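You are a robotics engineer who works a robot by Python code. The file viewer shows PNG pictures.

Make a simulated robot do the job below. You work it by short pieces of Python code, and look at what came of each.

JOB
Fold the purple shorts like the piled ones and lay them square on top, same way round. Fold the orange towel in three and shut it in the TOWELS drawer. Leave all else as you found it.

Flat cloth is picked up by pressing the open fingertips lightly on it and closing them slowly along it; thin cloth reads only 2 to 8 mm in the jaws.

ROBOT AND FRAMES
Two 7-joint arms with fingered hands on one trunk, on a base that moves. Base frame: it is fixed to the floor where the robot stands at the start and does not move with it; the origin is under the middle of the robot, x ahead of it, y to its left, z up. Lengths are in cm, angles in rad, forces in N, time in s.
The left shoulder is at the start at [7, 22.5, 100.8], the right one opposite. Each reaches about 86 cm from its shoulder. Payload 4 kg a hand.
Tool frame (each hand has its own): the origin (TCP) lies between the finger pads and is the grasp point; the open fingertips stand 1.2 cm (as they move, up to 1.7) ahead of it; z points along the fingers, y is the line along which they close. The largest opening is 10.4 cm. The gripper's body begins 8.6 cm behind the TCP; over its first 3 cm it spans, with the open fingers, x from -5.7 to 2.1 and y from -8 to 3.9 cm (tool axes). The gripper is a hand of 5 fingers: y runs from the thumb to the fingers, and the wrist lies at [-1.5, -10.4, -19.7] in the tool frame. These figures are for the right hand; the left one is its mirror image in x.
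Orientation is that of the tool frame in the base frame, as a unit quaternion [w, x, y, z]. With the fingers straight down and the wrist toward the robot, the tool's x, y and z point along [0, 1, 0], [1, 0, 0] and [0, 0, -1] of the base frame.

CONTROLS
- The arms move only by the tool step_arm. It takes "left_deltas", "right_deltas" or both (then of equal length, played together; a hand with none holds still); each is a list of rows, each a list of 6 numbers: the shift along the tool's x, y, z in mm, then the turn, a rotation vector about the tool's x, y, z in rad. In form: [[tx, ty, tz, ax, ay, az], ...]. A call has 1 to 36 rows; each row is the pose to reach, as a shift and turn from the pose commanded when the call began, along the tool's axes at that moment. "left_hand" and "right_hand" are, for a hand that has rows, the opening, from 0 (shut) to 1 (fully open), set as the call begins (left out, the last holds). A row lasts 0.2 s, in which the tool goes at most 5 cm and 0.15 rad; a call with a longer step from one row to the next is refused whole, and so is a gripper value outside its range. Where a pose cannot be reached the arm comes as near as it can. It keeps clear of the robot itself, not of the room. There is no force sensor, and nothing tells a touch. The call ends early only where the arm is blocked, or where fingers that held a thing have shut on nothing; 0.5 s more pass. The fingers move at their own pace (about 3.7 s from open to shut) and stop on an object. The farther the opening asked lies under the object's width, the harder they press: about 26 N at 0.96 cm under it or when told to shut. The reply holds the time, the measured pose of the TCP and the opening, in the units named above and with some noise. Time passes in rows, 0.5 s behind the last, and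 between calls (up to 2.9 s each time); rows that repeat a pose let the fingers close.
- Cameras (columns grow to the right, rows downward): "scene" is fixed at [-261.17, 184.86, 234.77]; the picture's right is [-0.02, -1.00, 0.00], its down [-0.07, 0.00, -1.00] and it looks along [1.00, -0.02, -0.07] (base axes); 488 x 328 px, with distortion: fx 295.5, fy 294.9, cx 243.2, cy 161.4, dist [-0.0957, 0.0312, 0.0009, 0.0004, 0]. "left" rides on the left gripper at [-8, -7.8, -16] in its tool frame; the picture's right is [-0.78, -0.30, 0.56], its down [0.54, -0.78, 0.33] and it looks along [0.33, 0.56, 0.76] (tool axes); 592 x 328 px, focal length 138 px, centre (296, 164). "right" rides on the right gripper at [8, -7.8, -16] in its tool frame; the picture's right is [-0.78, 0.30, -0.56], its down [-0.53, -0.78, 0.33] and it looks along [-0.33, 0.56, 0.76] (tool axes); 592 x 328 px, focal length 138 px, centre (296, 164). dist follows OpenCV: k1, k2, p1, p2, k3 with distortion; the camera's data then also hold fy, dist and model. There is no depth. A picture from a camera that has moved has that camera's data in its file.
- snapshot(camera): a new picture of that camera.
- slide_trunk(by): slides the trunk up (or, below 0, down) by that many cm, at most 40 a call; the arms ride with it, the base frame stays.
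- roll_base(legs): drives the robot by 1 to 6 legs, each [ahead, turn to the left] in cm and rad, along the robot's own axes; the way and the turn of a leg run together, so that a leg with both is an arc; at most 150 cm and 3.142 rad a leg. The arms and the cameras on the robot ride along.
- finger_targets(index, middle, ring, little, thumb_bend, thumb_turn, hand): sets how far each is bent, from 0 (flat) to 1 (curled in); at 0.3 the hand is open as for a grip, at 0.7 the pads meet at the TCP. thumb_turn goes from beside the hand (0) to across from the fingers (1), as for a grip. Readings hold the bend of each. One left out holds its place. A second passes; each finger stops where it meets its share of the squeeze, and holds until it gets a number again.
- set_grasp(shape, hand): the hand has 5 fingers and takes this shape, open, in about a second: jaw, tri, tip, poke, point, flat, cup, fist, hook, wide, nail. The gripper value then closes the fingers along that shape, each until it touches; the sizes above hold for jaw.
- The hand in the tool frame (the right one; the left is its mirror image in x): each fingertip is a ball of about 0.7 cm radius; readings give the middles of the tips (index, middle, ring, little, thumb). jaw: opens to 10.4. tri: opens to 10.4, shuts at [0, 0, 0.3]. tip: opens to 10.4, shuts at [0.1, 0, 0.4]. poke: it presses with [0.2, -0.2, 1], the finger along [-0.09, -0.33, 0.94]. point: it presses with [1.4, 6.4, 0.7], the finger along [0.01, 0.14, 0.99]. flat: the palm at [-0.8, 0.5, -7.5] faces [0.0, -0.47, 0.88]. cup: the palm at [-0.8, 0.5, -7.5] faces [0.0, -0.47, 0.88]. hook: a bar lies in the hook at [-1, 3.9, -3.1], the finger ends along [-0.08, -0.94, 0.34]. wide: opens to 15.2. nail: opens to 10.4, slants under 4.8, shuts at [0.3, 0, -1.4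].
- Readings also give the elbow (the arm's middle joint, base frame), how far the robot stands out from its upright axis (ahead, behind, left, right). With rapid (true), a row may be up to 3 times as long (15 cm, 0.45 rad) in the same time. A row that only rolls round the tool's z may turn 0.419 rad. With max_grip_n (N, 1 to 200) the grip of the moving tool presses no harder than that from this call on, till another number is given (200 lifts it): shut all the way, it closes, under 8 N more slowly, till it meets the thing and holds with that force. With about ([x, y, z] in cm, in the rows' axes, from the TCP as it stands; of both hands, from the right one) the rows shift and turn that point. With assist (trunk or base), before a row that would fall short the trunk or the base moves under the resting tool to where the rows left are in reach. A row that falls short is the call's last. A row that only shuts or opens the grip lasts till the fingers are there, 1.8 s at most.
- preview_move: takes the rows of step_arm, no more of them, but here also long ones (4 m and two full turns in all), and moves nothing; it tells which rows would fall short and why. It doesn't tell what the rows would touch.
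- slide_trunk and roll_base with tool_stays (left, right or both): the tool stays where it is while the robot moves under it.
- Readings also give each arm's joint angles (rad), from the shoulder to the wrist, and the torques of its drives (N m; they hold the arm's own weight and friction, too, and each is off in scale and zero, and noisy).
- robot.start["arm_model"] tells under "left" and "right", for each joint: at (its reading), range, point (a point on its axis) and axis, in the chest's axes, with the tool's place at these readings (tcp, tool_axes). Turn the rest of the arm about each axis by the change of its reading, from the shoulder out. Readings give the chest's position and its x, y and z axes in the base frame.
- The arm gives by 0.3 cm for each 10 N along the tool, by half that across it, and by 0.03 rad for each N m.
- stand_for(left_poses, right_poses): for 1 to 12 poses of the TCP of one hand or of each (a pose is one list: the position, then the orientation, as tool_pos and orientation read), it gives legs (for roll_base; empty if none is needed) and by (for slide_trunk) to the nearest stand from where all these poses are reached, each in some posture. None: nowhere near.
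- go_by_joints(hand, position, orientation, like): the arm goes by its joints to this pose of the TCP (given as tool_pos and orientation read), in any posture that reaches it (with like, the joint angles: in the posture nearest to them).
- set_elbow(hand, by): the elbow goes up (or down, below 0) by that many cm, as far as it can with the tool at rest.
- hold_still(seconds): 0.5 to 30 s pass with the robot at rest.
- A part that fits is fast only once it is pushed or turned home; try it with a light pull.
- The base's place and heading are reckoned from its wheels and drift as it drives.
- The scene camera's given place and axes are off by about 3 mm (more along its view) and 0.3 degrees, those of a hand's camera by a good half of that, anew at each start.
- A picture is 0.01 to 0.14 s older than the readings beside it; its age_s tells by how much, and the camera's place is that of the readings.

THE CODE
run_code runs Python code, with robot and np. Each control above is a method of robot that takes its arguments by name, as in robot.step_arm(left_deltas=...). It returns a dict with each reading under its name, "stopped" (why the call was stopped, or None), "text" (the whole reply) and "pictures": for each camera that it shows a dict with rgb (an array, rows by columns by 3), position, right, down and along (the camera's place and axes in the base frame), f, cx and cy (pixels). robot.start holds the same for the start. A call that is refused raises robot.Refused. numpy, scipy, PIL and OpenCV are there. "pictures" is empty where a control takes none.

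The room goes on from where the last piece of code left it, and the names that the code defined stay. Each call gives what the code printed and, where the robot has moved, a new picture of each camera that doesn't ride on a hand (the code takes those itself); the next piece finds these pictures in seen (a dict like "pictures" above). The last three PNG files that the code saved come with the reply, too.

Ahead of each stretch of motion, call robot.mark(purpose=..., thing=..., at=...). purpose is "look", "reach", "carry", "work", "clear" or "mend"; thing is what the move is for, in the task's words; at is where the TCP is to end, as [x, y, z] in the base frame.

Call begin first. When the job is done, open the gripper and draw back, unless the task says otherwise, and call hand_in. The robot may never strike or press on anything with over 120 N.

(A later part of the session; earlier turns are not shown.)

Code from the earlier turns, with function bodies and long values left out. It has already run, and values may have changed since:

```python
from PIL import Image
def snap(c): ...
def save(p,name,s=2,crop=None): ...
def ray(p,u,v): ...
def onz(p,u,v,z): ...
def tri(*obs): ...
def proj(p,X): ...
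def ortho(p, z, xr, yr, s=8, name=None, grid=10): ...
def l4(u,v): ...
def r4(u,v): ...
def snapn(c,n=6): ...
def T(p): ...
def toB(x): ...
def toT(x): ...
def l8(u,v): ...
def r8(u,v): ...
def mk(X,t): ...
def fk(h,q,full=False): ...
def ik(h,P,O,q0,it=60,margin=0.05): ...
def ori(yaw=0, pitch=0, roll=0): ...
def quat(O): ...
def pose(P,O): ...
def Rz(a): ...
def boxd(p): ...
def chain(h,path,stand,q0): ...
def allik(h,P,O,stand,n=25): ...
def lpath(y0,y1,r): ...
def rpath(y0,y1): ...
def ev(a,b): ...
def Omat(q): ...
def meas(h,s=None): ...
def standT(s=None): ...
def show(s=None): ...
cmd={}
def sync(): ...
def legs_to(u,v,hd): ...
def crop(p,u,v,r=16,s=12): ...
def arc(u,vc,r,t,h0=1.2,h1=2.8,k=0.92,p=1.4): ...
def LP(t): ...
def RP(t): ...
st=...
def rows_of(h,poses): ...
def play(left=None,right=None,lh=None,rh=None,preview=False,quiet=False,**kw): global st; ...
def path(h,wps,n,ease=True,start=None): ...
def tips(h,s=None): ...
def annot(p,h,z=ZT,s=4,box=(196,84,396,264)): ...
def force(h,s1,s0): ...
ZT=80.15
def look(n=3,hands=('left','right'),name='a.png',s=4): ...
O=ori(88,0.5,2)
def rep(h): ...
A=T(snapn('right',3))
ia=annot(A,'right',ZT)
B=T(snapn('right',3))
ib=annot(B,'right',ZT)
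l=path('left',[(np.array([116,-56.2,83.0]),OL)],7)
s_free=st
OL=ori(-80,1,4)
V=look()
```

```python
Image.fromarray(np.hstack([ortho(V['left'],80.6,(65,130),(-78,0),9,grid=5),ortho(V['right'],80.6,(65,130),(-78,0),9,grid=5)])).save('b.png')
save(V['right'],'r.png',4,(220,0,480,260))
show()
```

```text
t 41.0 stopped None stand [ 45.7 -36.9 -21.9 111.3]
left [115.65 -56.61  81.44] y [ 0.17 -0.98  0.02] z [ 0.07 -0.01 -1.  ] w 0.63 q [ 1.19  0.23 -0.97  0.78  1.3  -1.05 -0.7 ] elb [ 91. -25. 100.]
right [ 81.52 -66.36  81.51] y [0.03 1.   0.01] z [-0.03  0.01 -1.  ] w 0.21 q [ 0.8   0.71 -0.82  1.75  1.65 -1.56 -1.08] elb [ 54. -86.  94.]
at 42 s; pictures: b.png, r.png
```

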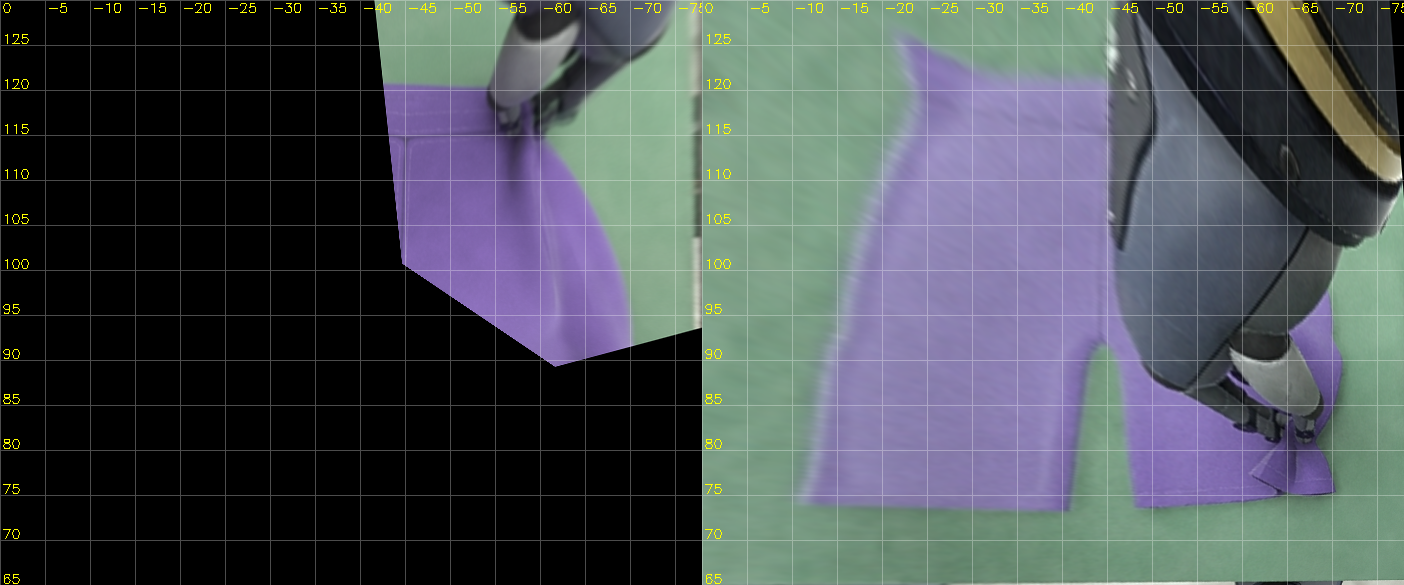

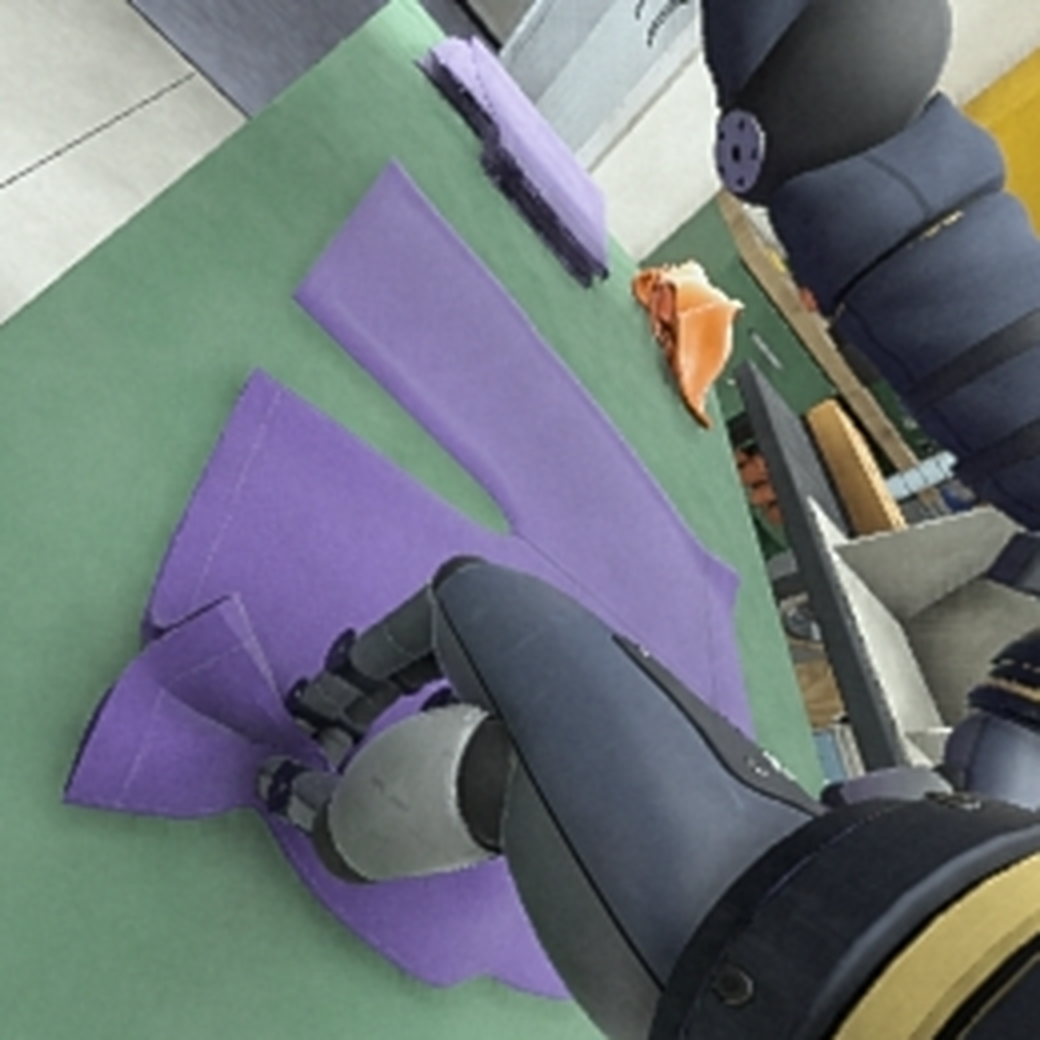

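```python
def arc2(P0,vc,t,h1=2.6,k=0.92,p=1.25,extra=0):
    r=vc-P0[1];a=np.pi*t;x=np.sign(np.cos(a))*abs(np.cos(a))**(2/p);h=abs(np.sin(a))**(2/p)
    return np.array([P0[0],vc-r*x,P0[2]+(ZT+h1-P0[2])*t+(k*r-0.7)*h])
PL0=np.array([115.7,-56.6,81.4]);PR0=np.array([81.5,-66.4,81.4])
LP=lambda t:(arc2(PL0,-45.1,t),ori(-80-12*t,1+14*t,4+10*t))
RP=lambda t:(arc2(PR0,-44.5,t),ori(88,0.5,2+4*t))
ts=np.linspace(0,0.5,19)[1:]
l=[LP(t) for t in ts];r=[RP(t) for t in ts]
l=[(P+[0,0,min(1,i/2+.5)*0.8*(1-i/17)],O) for i,(P,O) in enumerate(l)];r=[(P+[0,0,min(1,i/2+.5)*0.8*(1-i/17)],O) for i,(P,O) in enumerate(r)]
pv=play(l,r,preview=True)
robot.mark(purpose="work",thing="purple shorts",at=list(toB(r[-1][0])))
play(l,r);V=look();save(V['left'],'l.png');save(V['right'],'r.png')
```

```text
every row is in reach
left fingertips at the last pose, as now bent (base frame): [[96.7, -78.6, 91.7], [98.1, -78.1, 92.0], [99.7, -78.1, 92.5], [101.1, -78.4, 93.9], [96.8, -77.0, 91.9]]
right fingertips at the last pose, as now bent (base frame): [[64.5, -65.5, 101.1], [65.9, -66.1, 101.1], [67.4, -67.2, 101.3], [68.9, -67.8, 102.4], [64.1, -67.1, 101.4]]
t 46.3 stopped None stand [ 45.7 -36.9 -21.9 111.3]
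left [115.66 -45.06  91.95] y [ 0.07 -0.99  0.14] z [ 0.16 -0.13 -0.98] w 0.24 q [ 1.15  0.62 -0.83  1.26  1.46 -1.19 -0.74] elb [ 92. -12. 101.]
right [ 81.53 -44.48 101.51] y [0.03 1.   0.01] z [-0.07  0.02 -1.  ] w 0.17 q [ 1.28  0.22 -0.93  1.86  1.73 -1.59 -0.3 ] elb [ 71. -77. 103.]
at 47 s; pictures: scene, a.png, l.png, r.png
```

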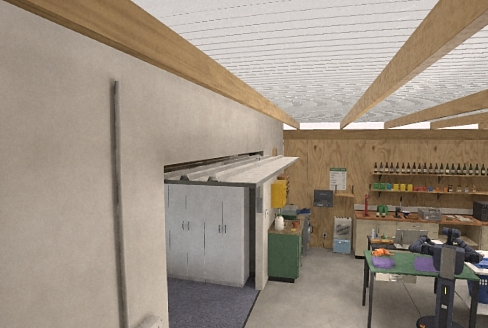

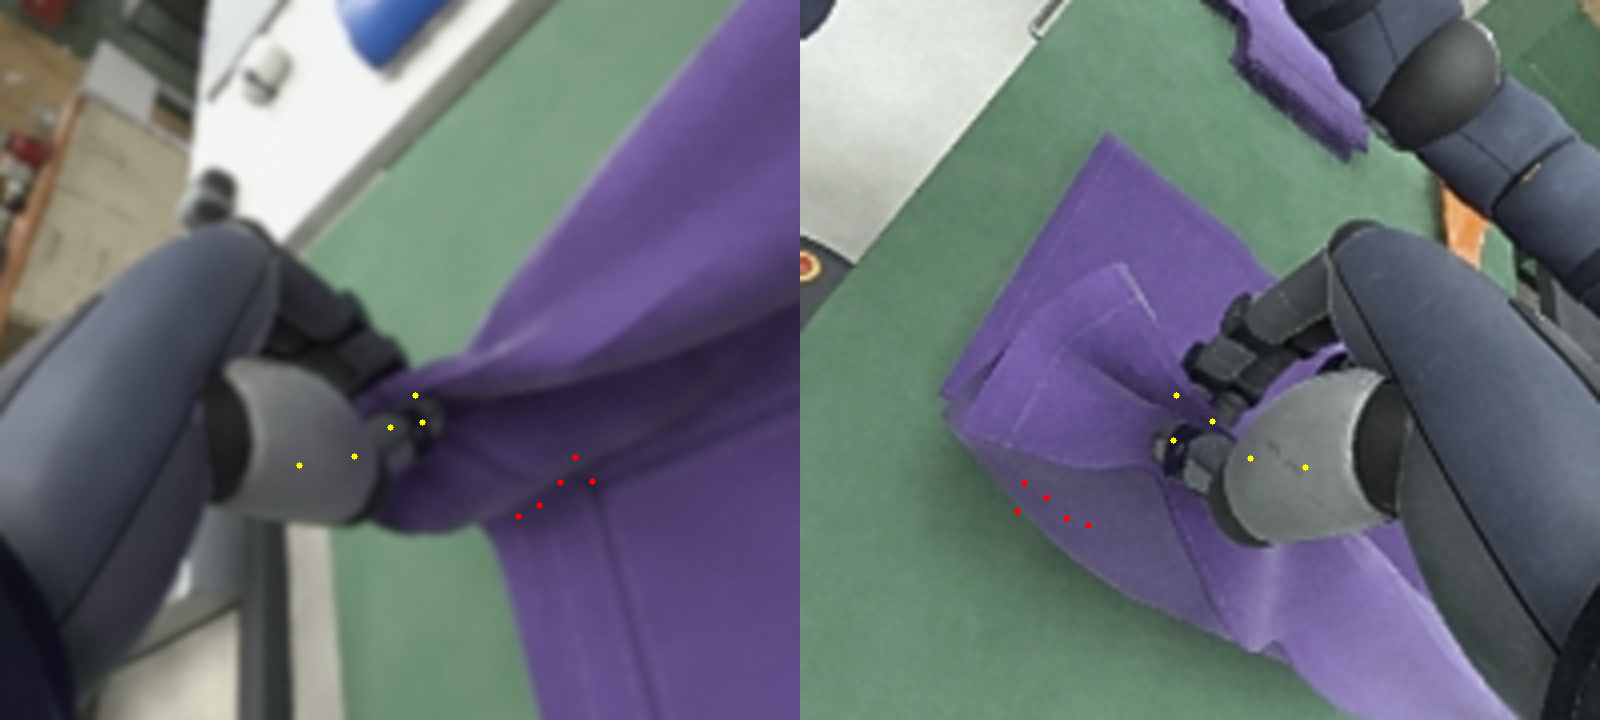

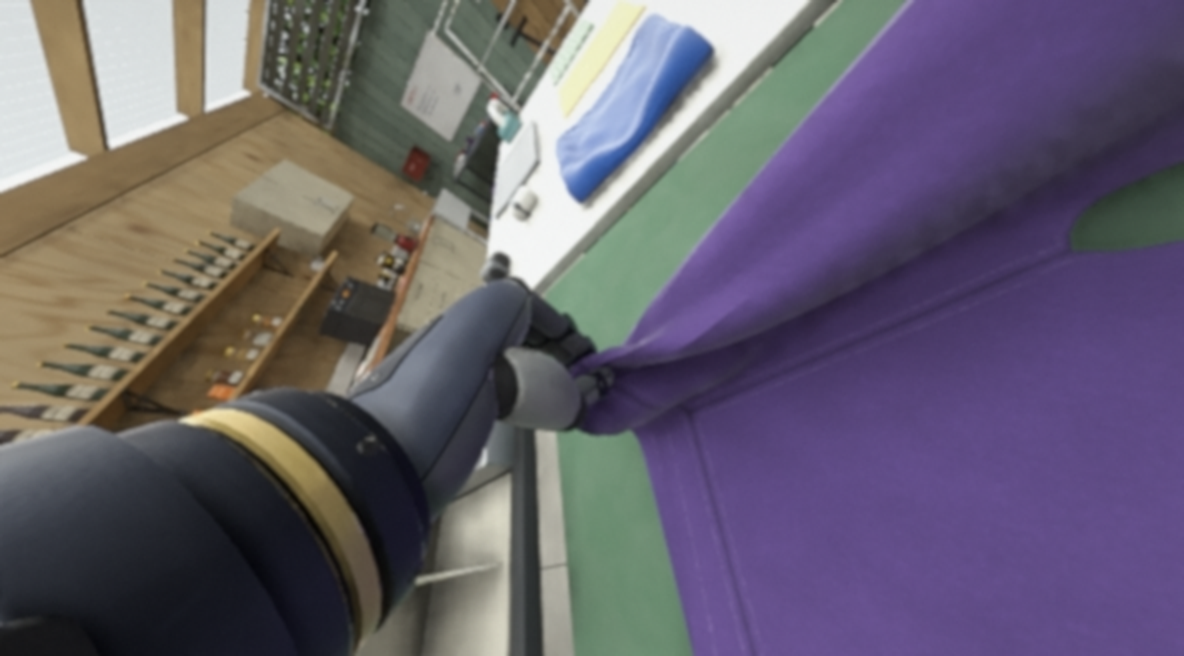

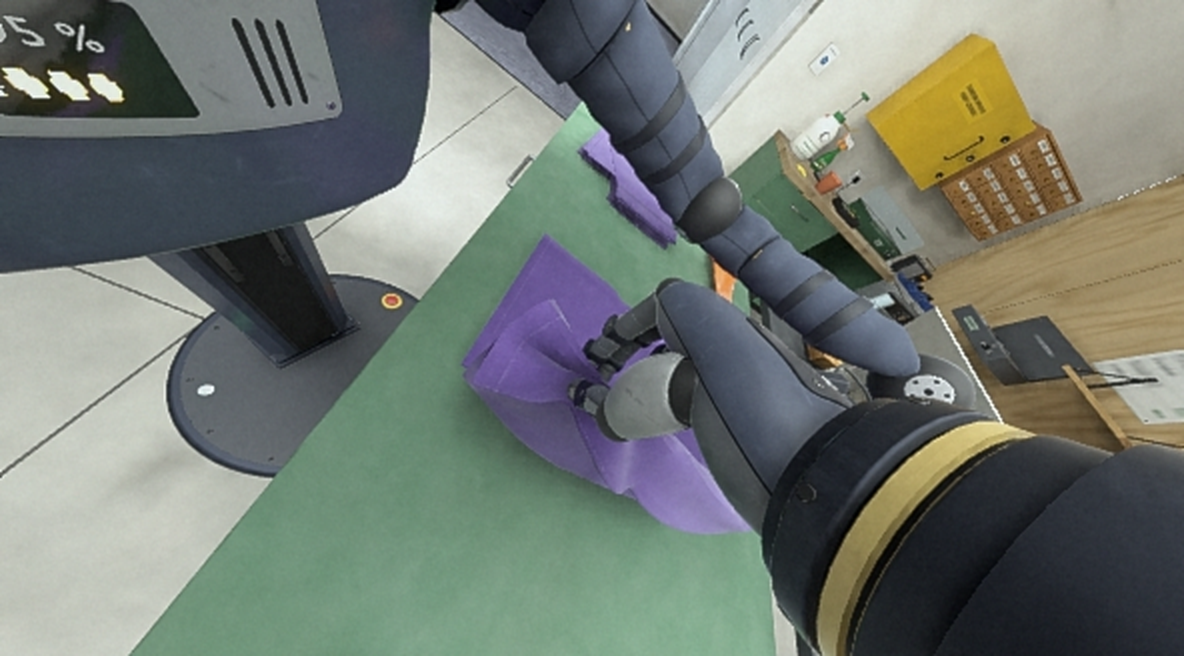

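```python
ts=np.linspace(0.5,1,15)[1:]
l=[LP(t) for t in ts];r=[RP(t) for t in ts]
l2=path('left',[(l[-1][0]+[0,9,1],l[-1][1])],6,start=l[-1]);r2=path('right',[(r[-1][0]+[0,9,1],r[-1][1])],6,start=r[-1])
pv=play(l+l2,r+r2,preview=True)
s0=standT()
for hd in (-22,-12,-5,0):
    print(hd,ev(chain('left',[cmd['left']]+l+l2,(s0[0],s0[1],hd,s0[3]),st['left_joint angles']),chain('right',[cmd['right']]+r+r2,(s0[0],s0[1],hd,s0[3]),st['right_joint angles'])))
print([x[0] for x in r[::2]])
```

```text
right hand would fall short: row 18, 19, 20 (row 18: the arm would meet the robot's body; short by 2.0 cm and 0.0 rad; no clear posture reaches the last pose from here; it does with the tool turned by [0.489, -0.175, -0.052] rad about the base axes; with assist the robot looks for a place from which the rows are in reach)
left fingertips at the last pose, as now bent (base frame): [[102.7, -59.0, 83.6], [104.1, -58.6, 83.9], [105.7, -58.6, 84.5], [107.0, -58.8, 86.0], [102.9, -57.5, 83.7]]
right fingertips at the last pose, as now bent (base frame): [[73.5, -35.9, 83.4], [75.0, -36.6, 83.3], [76.5, -37.8, 83.4], [78.1, -38.2, 84.5], [73.3, -37.6, 83.6]]
-22 [8.3, 54.27, 41.68, 5.55, 19.63, 95.63, 0.05]
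-12 [0.03, 58.15, 37.73, 5.5, 17.0, 94.37, 0.07]
-5 [0.03, 60.98, 34.97, 6.86, 16.03, 93.6, 0.2]
0 [0.03, 63.03, 33.01, 7.95, 15.04, 93.09, 0.3]
[array([ 81.5 , -43.84, 101.38]), array([ 81.5 , -40.78,  99.95]), array([ 81.5 , -36.52,  97.22]), array([ 81.5 , -31.92,  93.58]), array([ 81.5 , -27.72,  89.59]), array([ 81.5 , -24.53,  85.91]), array([ 81.5 , -22.82,  83.29])]
at 47 s; pictures: scene
```

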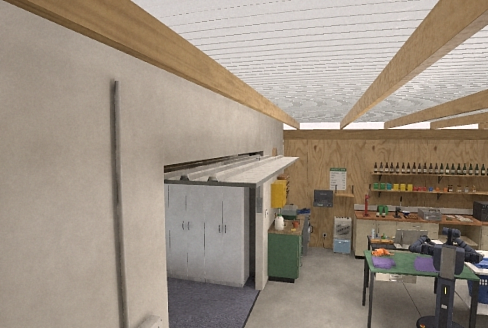

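```python
robot.mark(purpose="work",thing="purple shorts",at=list(toB([81.5,-24,83.4])))
st=robot.roll_base(legs=[[0,0.33]],tool_stays='both');sync();show()
ts=np.linspace(0.5,1,15)[1:]
def LP2(t):
    P=arc2(PL0,-45.1,t,h1=3.2);P[1]=-45.1+(P[1]+45.1)*0.96;return P,ori(-86-6*(2*t-1),8+27*(2*t-1),9+3*(2*t-1))
def RP2(t):
    P=arc2(PR0,-44.5,t,h1=3.2);P[1]=-44.5+(P[1]+44.5)*0.94;return P,ori(88,0.5-14*(2*t-1),4)
l=[LP2(t) for t in ts];r=[RP2(t) for t in ts]
l2=path('left',[(l[-1][0]+[0,9,1],l[-1][1])],6,start=l[-1]);r2=path('right',[(r[-1][0]+[0,9,1],ori(88,5,4))],6,start=r[-1])
pv=play(l+l2,r+r2,preview=True)
```

```text
t 50.9 stopped None stand [ 45.6 -36.6  -3.9 111.3]
left [115.53 -45.95  91.92] y [ 0.06 -0.99  0.14] z [ 0.16 -0.13 -0.98] w 0.21 q [ 1.34  0.03 -0.91  0.69  1.47 -1.19 -1.03] elb [ 87. -17. 105.]
right [ 81.36 -44.92 101.52] y [0.05 1.   0.01] z [-0.07  0.01 -1.  ] w 0.17 q [ 1.18  0.61 -0.75  2.15  1.77 -1.58 -0.1 ] elb [ 76. -79. 102.]
every row is in reach
left fingertips at the last pose, as now bent (base frame): [[102.6, -59.4, 84.7], [104.0, -59.0, 84.7], [105.7, -58.8, 85.0], [107.1, -58.6, 86.3], [102.7, -58.0, 84.3]]
right fingertips at the last pose, as now bent (base frame): [[73.2, -37.1, 84.0], [74.6, -37.8, 84.0], [76.1, -39.0, 84.1], [77.6, -39.5, 85.3], [72.9, -38.9, 84.1]]
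at 51 s; pictures: scene
```

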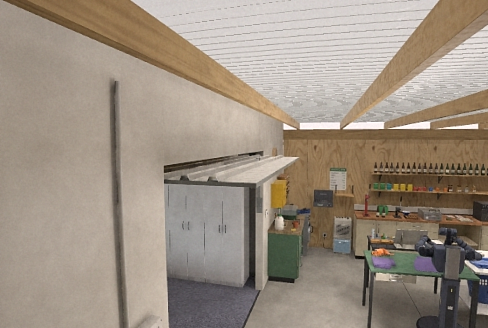

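```python
play(l,r);V=look()
Image.fromarray(np.hstack([ortho(V['left'],80.8,(65,130),(-60,0),10,grid=5),ortho(V['right'],80.8,(65,130),(-60,0),10,grid=5)])).save('b.png');save(V['right'],'r.png')
```

```text
t 55.0 stopped None stand [ 45.6 -36.6  -3.9 111.3]
left [115.65 -34.06  83.42] y [-0.03 -0.82  0.58] z [ 0.19 -0.57 -0.8 ] w 0.21 q [ 1.01  0.24 -0.54  0.65  1.84 -1.26 -1.67] elb [ 83. -10.  96.]
right [ 81.49 -23.87  83.36] y [ 0.03  0.97 -0.23] z [-0.08 -0.23 -0.97] w 0.14 q [ 1.12 -0.   -1.34  1.71  1.2  -1.43  0.03] elb [ 81. -60.  97.]
at 55 s; pictures: scene, a.png, b.png, r.png
```

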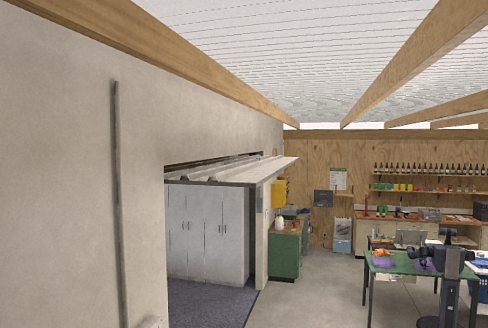

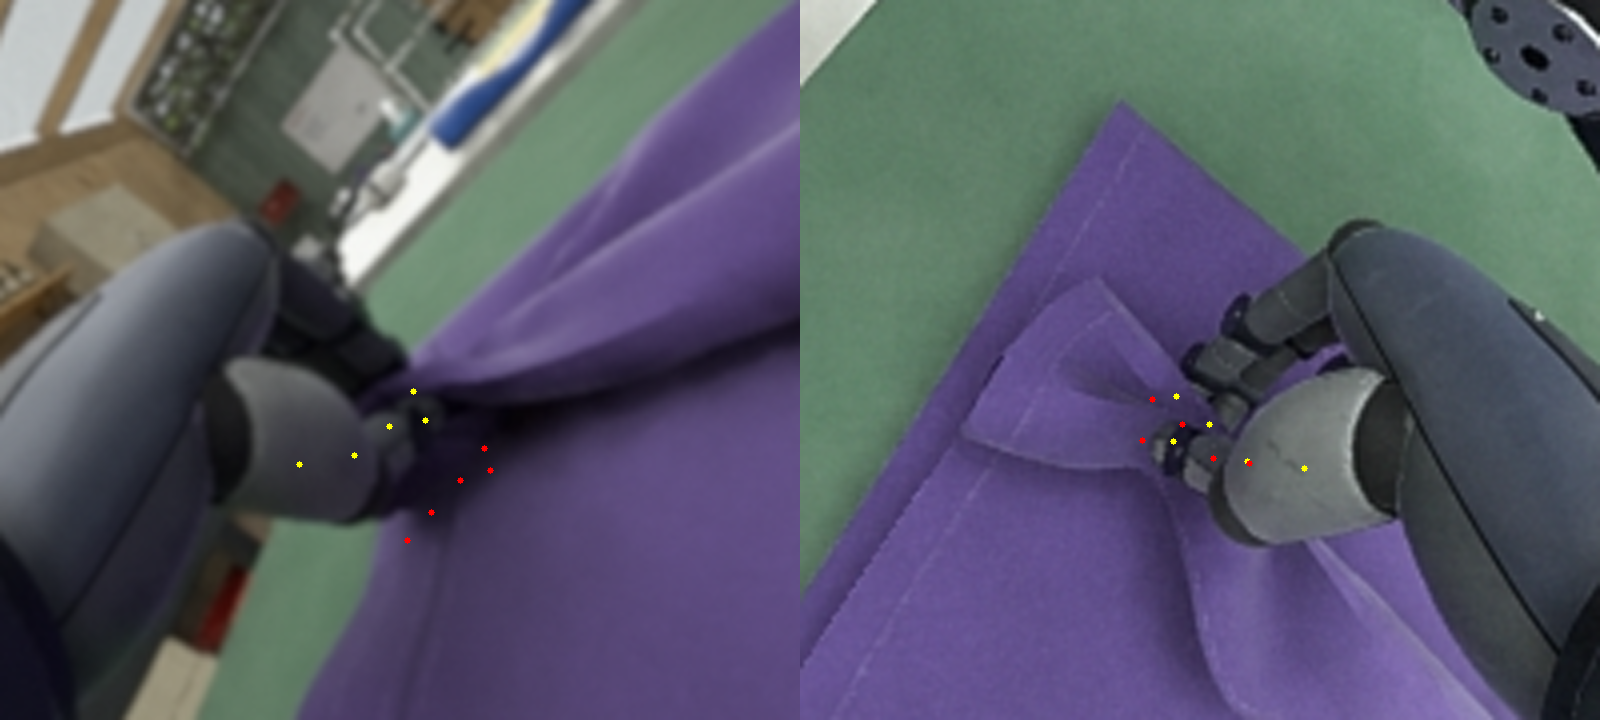

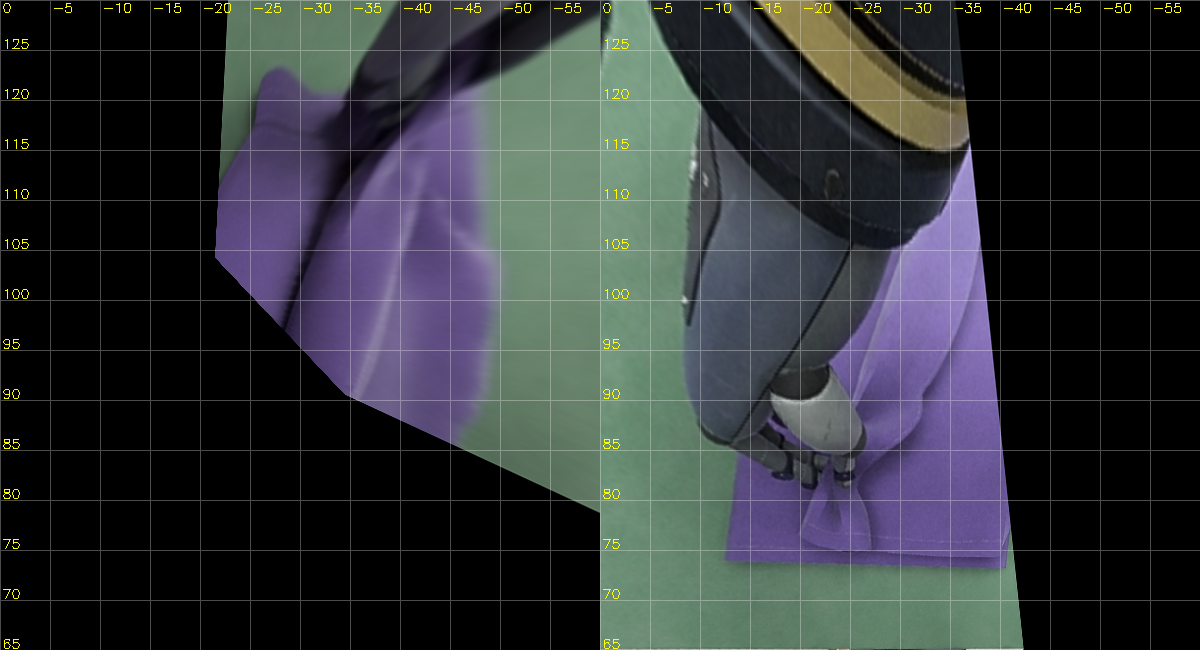

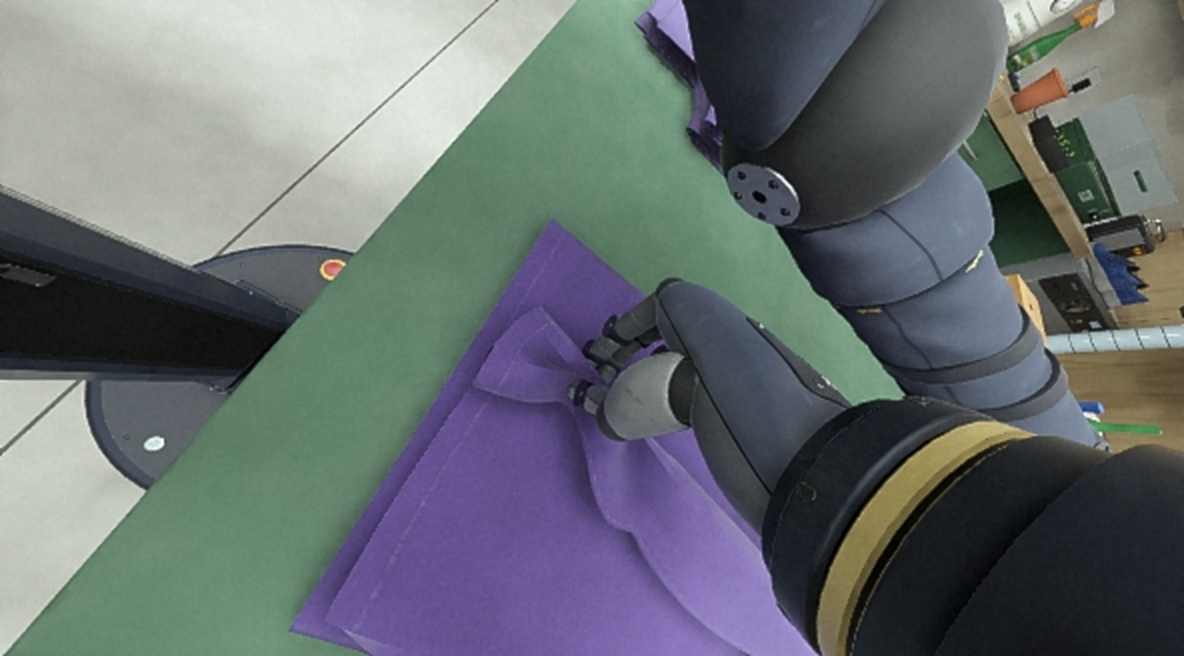

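```python
robot.mark(purpose="work",thing="purple shorts",at=list(toB([81.5,-19,84])))
l=path('left',[(cmd['left'][0]+[0,5,1.2],ori(-92,25,12))],8,False);r=path('right',[(cmd['right'][0]+[0,5,0.6],ori(88,-5,4))],8,False)
play(l,r,lh=0.4,rh=0.4);V=look()
Image.fromarray(np.hstack([ortho(V['left'],80.8,(65,130),(-60,0),10,grid=5),ortho(V['right'],80.8,(65,130),(-60,0),10,grid=5)])).save('b.png')
```

```text
t 57.2 stopped None stand [ 45.6 -36.6  -3.9 111.3]
left [115.73 -29.    84.55] y [-0.03 -0.91  0.42] z [ 0.19 -0.42 -0.89] w 4.23 q [ 1.04  0.35 -0.61  0.76  1.74 -1.31 -1.55] elb [83. -6. 97.]
right [ 81.48 -18.96  83.97] y [ 0.03  1.   -0.08] z [-0.07 -0.08 -0.99] w 4.23 q [ 1.21 -0.04 -1.44  1.66  1.26 -1.18  0.06] elb [ 82. -58. 100.]
at 57 s; pictures: scene, a.png, b.png
```

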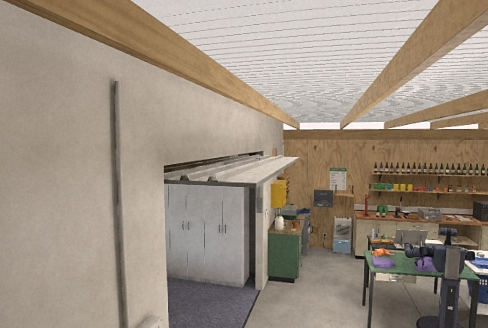

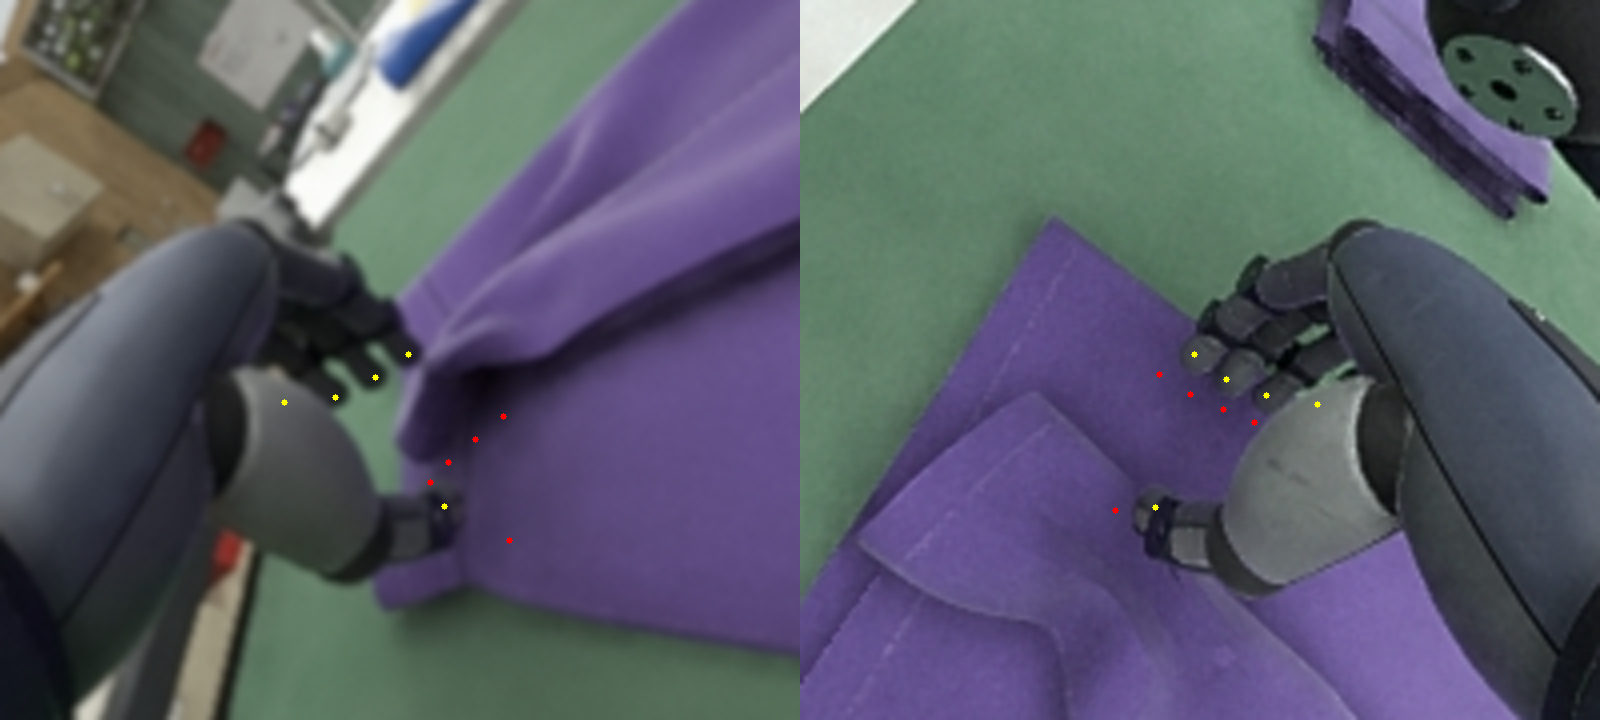

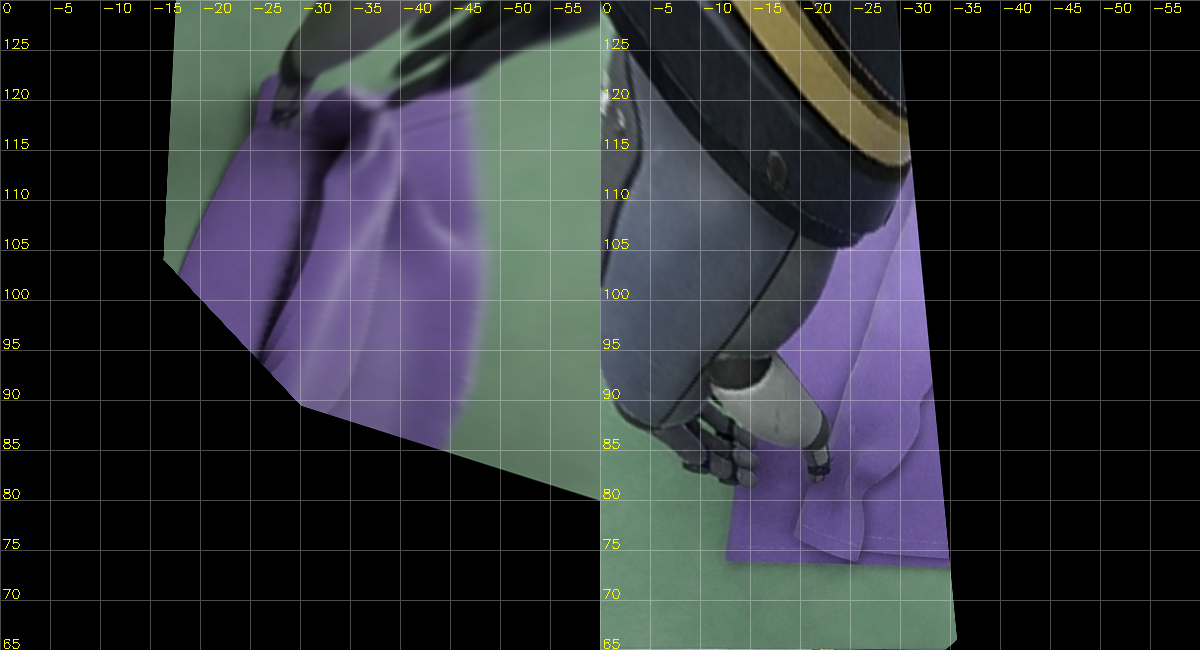

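```python
robot.mark(purpose="mend",thing="purple shorts",at=list(toB([79,-30,91])))
l=path('left',[(np.array([115,-29.5,89]),ori(-88,12,10)),(np.array([114,-34,92]),ori(-80,0,10))],9);r=path('right',[(np.array([81,-21,89]),ori(88,-5,4)),(np.array([79,-30,92]),ori(80,-5,4))],9)
play(l,r);V=look();save(V['left'],'l.png')
Image.fromarray(np.hstack([ortho(V['left'],81.2,(65,130),(-60,0),10,grid=5),ortho(V['right'],81.2,(65,130),(-60,0),10,grid=5)])).save('b.png')
```

```text
t 59.4 stopped None stand [ 45.6 -36.6  -3.9 111.3]
left [114.   -34.07  92.06] y [ 0.17 -0.98 -0.  ] z [ 0.17  0.03 -0.98] w 4.23 q [ 1.26  0.34 -0.92  1.1   1.36 -1.31 -0.79] elb [ 86.  -7. 103.]
right [ 78.92 -30.07  91.99] y [ 0.17  0.98 -0.08] z [-0.09 -0.07 -0.99] w 4.23 q [ 1.35  0.29 -1.33  2.1   1.36 -1.27  0.33] elb [ 82. -69. 105.]
at 59 s; pictures: scene, a.png, l.png, b.png
```

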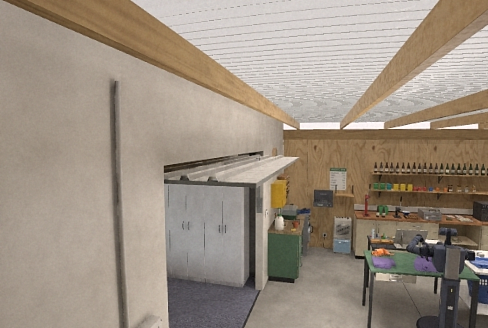

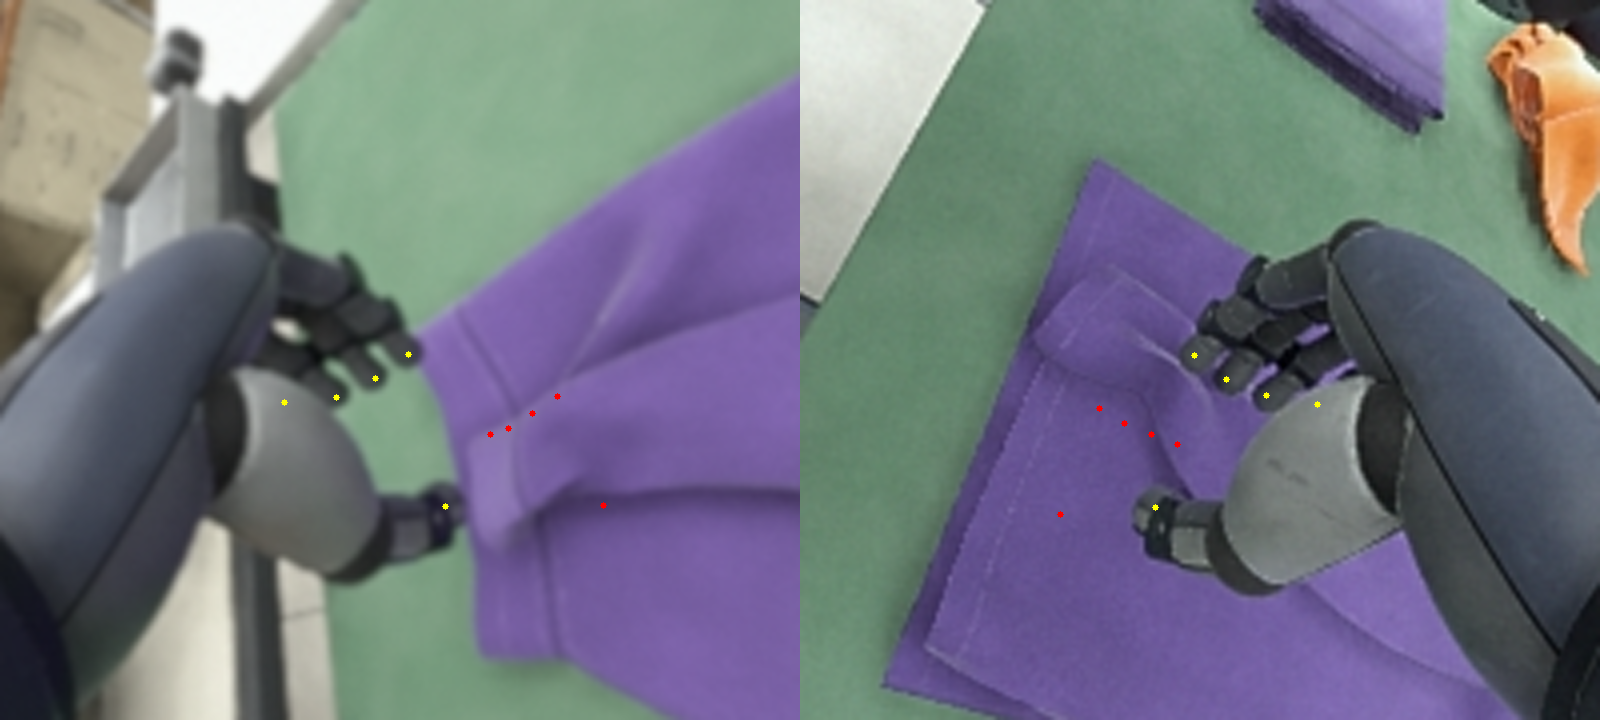

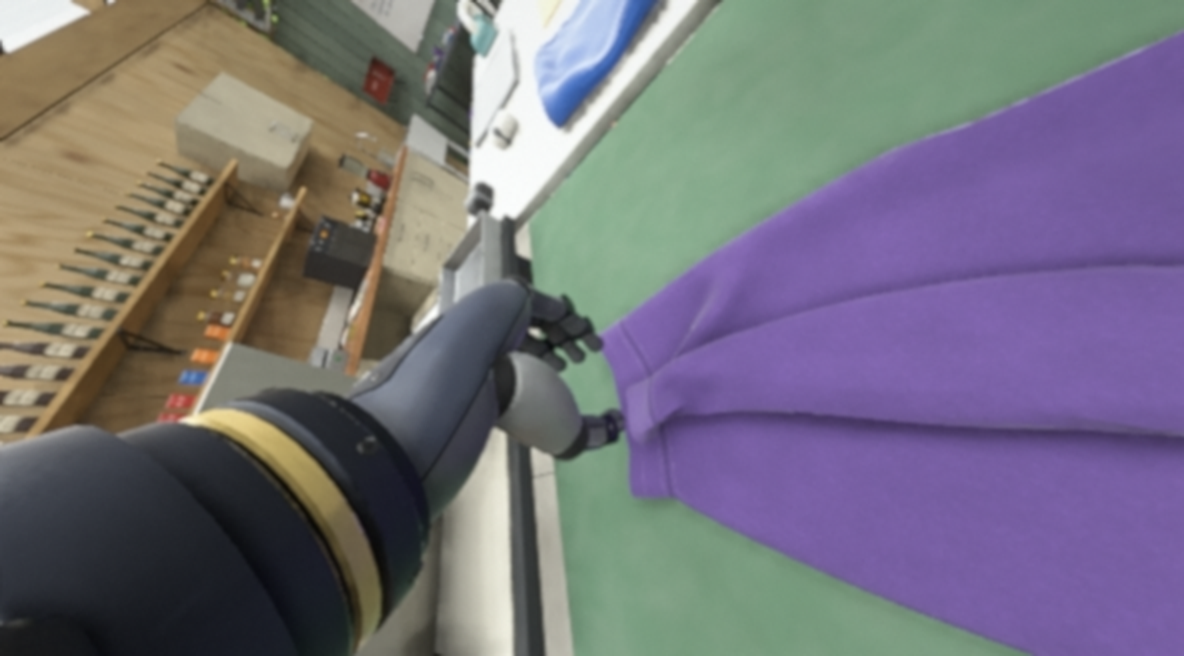

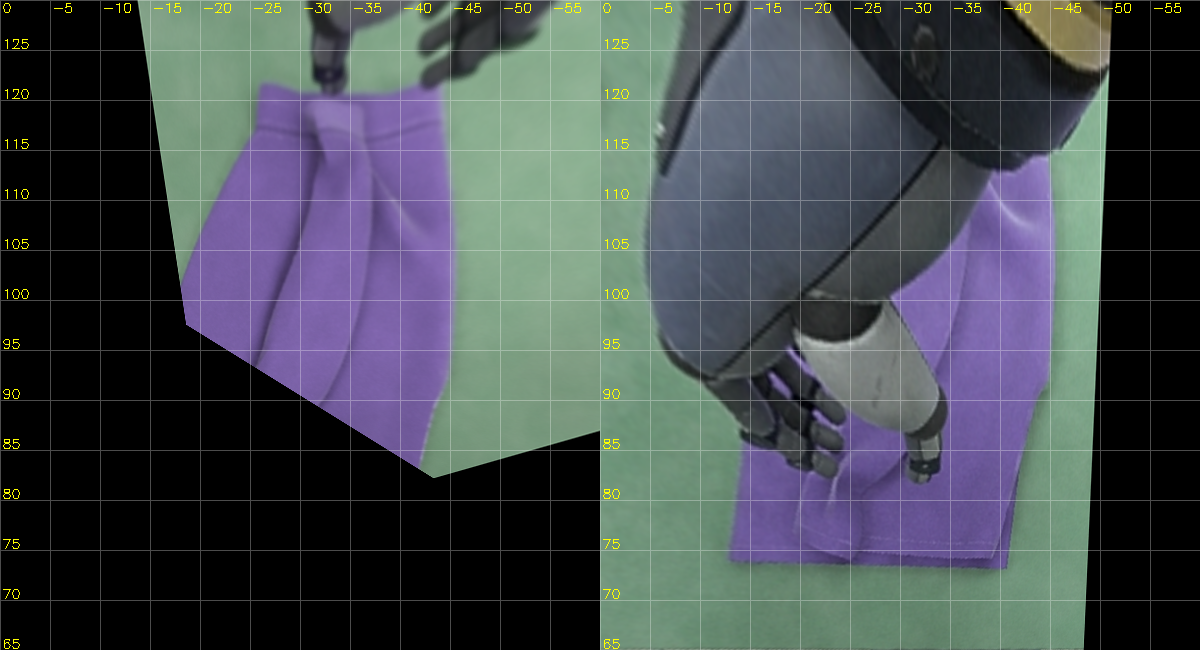

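```python
OL=ori(-98,0,4);OR=ori(74,0,2)
robot.mark(purpose="mend",thing="purple shorts",at=list(toB([82.8,-28.3,81.5])))
l=path('left',[(np.array([113,-37.2,84]),OL)],7);r=path('right',[(np.array([82.8,-28.3,84]),OR)],7)
pv=play(l,r,preview=True)
play(l,r,lh=0.16,rh=0.16,quiet=True);s_free=st
play(path('left',[(np.array([113,-37.2,81.5]),OL)],4),path('right',[(np.array([82.8,-28.3,81.5]),OR)],4),quiet=True)
rep('left');rep('right');V=look()
```

```text
every row is in reach
left fingertips at the last pose, as now bent (base frame): [[95.2, -71.2, 83.6], [96.8, -71.9, 83.7], [98.3, -72.6, 84.1], [99.4, -73.5, 85.5], [98.2, -66.3, 83.7]]
right fingertips at the last pose, as now bent (base frame): [[71.7, -48.8, 83.6], [73.1, -49.7, 83.6], [74.5, -50.6, 83.9], [76.0, -51.4, 85.1], [69.1, -53.9, 83.7]]
left w 1.65 err [-0.06 -0.07  0.3 ] F [1.77 1.3  4.86] tips [[112.1, -38.62, 81.39], [113.9, -38.92, 81.43], [115.44, -39.24, 81.96], [113.31, -35.72, 81.5]]
right w 1.57 err [-0.03  0.07  0.27] F [1.4  0.1  5.67] tips [[82.62, -26.64, 81.48], [84.25, -27.13, 81.37], [85.77, -27.43, 81.63], [82.33, -29.72, 81.51]]
at 62 s; pictures: scene, a.png
```

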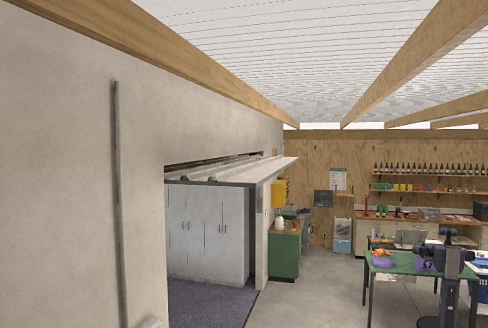

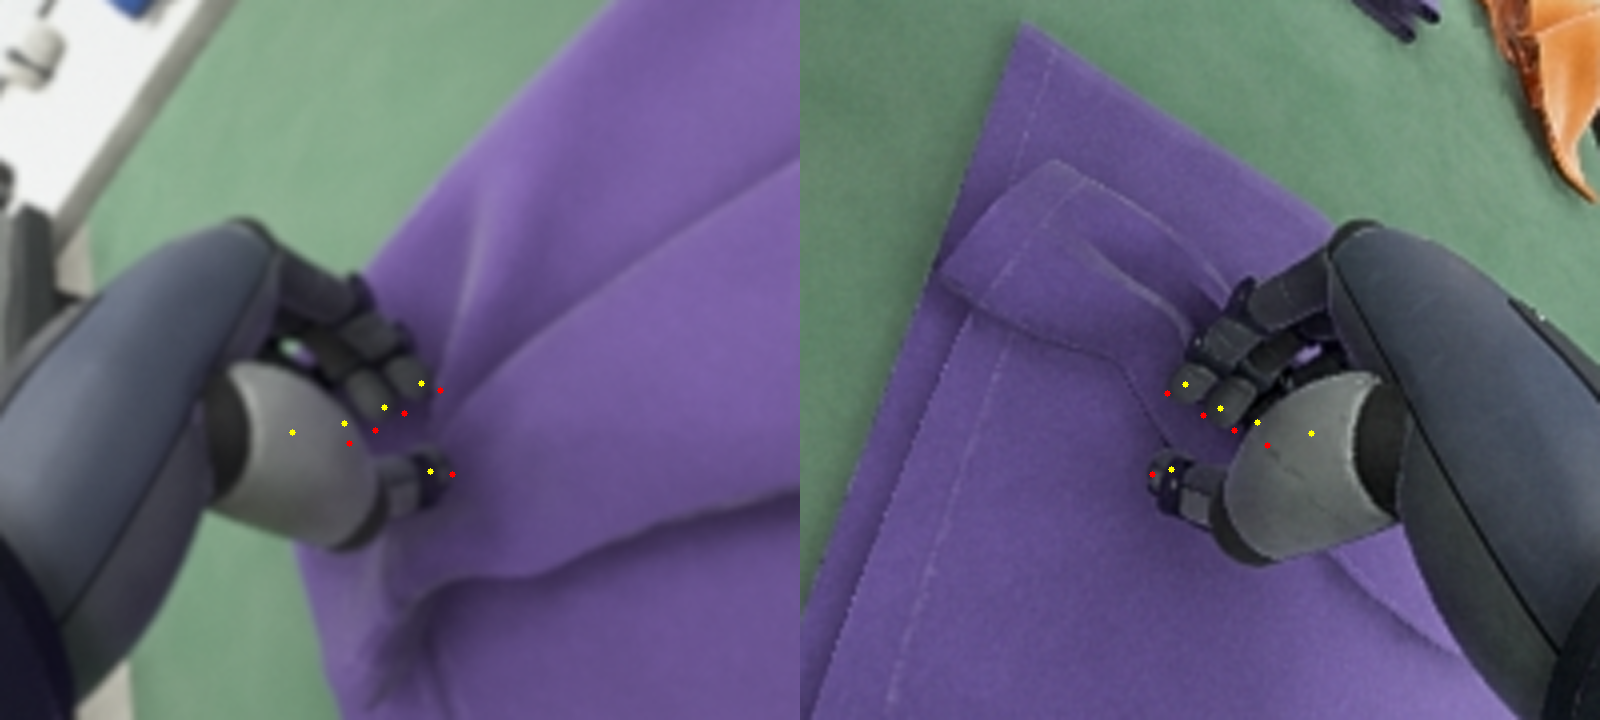

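```python
dl=-OL[:,1];dr=OR[:,1]
l=path('left',[(cmd['left'][0]+2.8*dl+[0,0,.05],OL)],10,False);r=path('right',[(cmd['right'][0]+2.8*dr+[0,0,.05],OR)],10,False)
play(l,r,lh=0.7,rh=0.7,quiet=True);rep('left');rep('right');V=look()
def both(V,z=81.0,xr=(65,130),yr=(-60,0),s=10,name='b.png'): Image.fromarray(np.hstack([ortho(V[h],z,xr,yr,s,grid=5) for h in V])).save(name)
both(V)
```

```text
left w 3.64 err [-0.02 -0.09  0.12] F [ 0.86 -0.39  2.31] tips [[112.4, -36.92, 81.16], [114.15, -36.85, 81.5], [115.89, -36.65, 81.9], [113.66, -31.83, 81.49]]
right w 3.53 err [-0.05  0.01  0.18] F [ 0.69 -1.83  4.78] tips [[83.4, -23.4, 81.47], [85.36, -23.33, 81.47], [86.74, -24.33, 81.63], [82.85, -27.91, 81.4]]
at 65 s; pictures: scene, a.png, b.png
```

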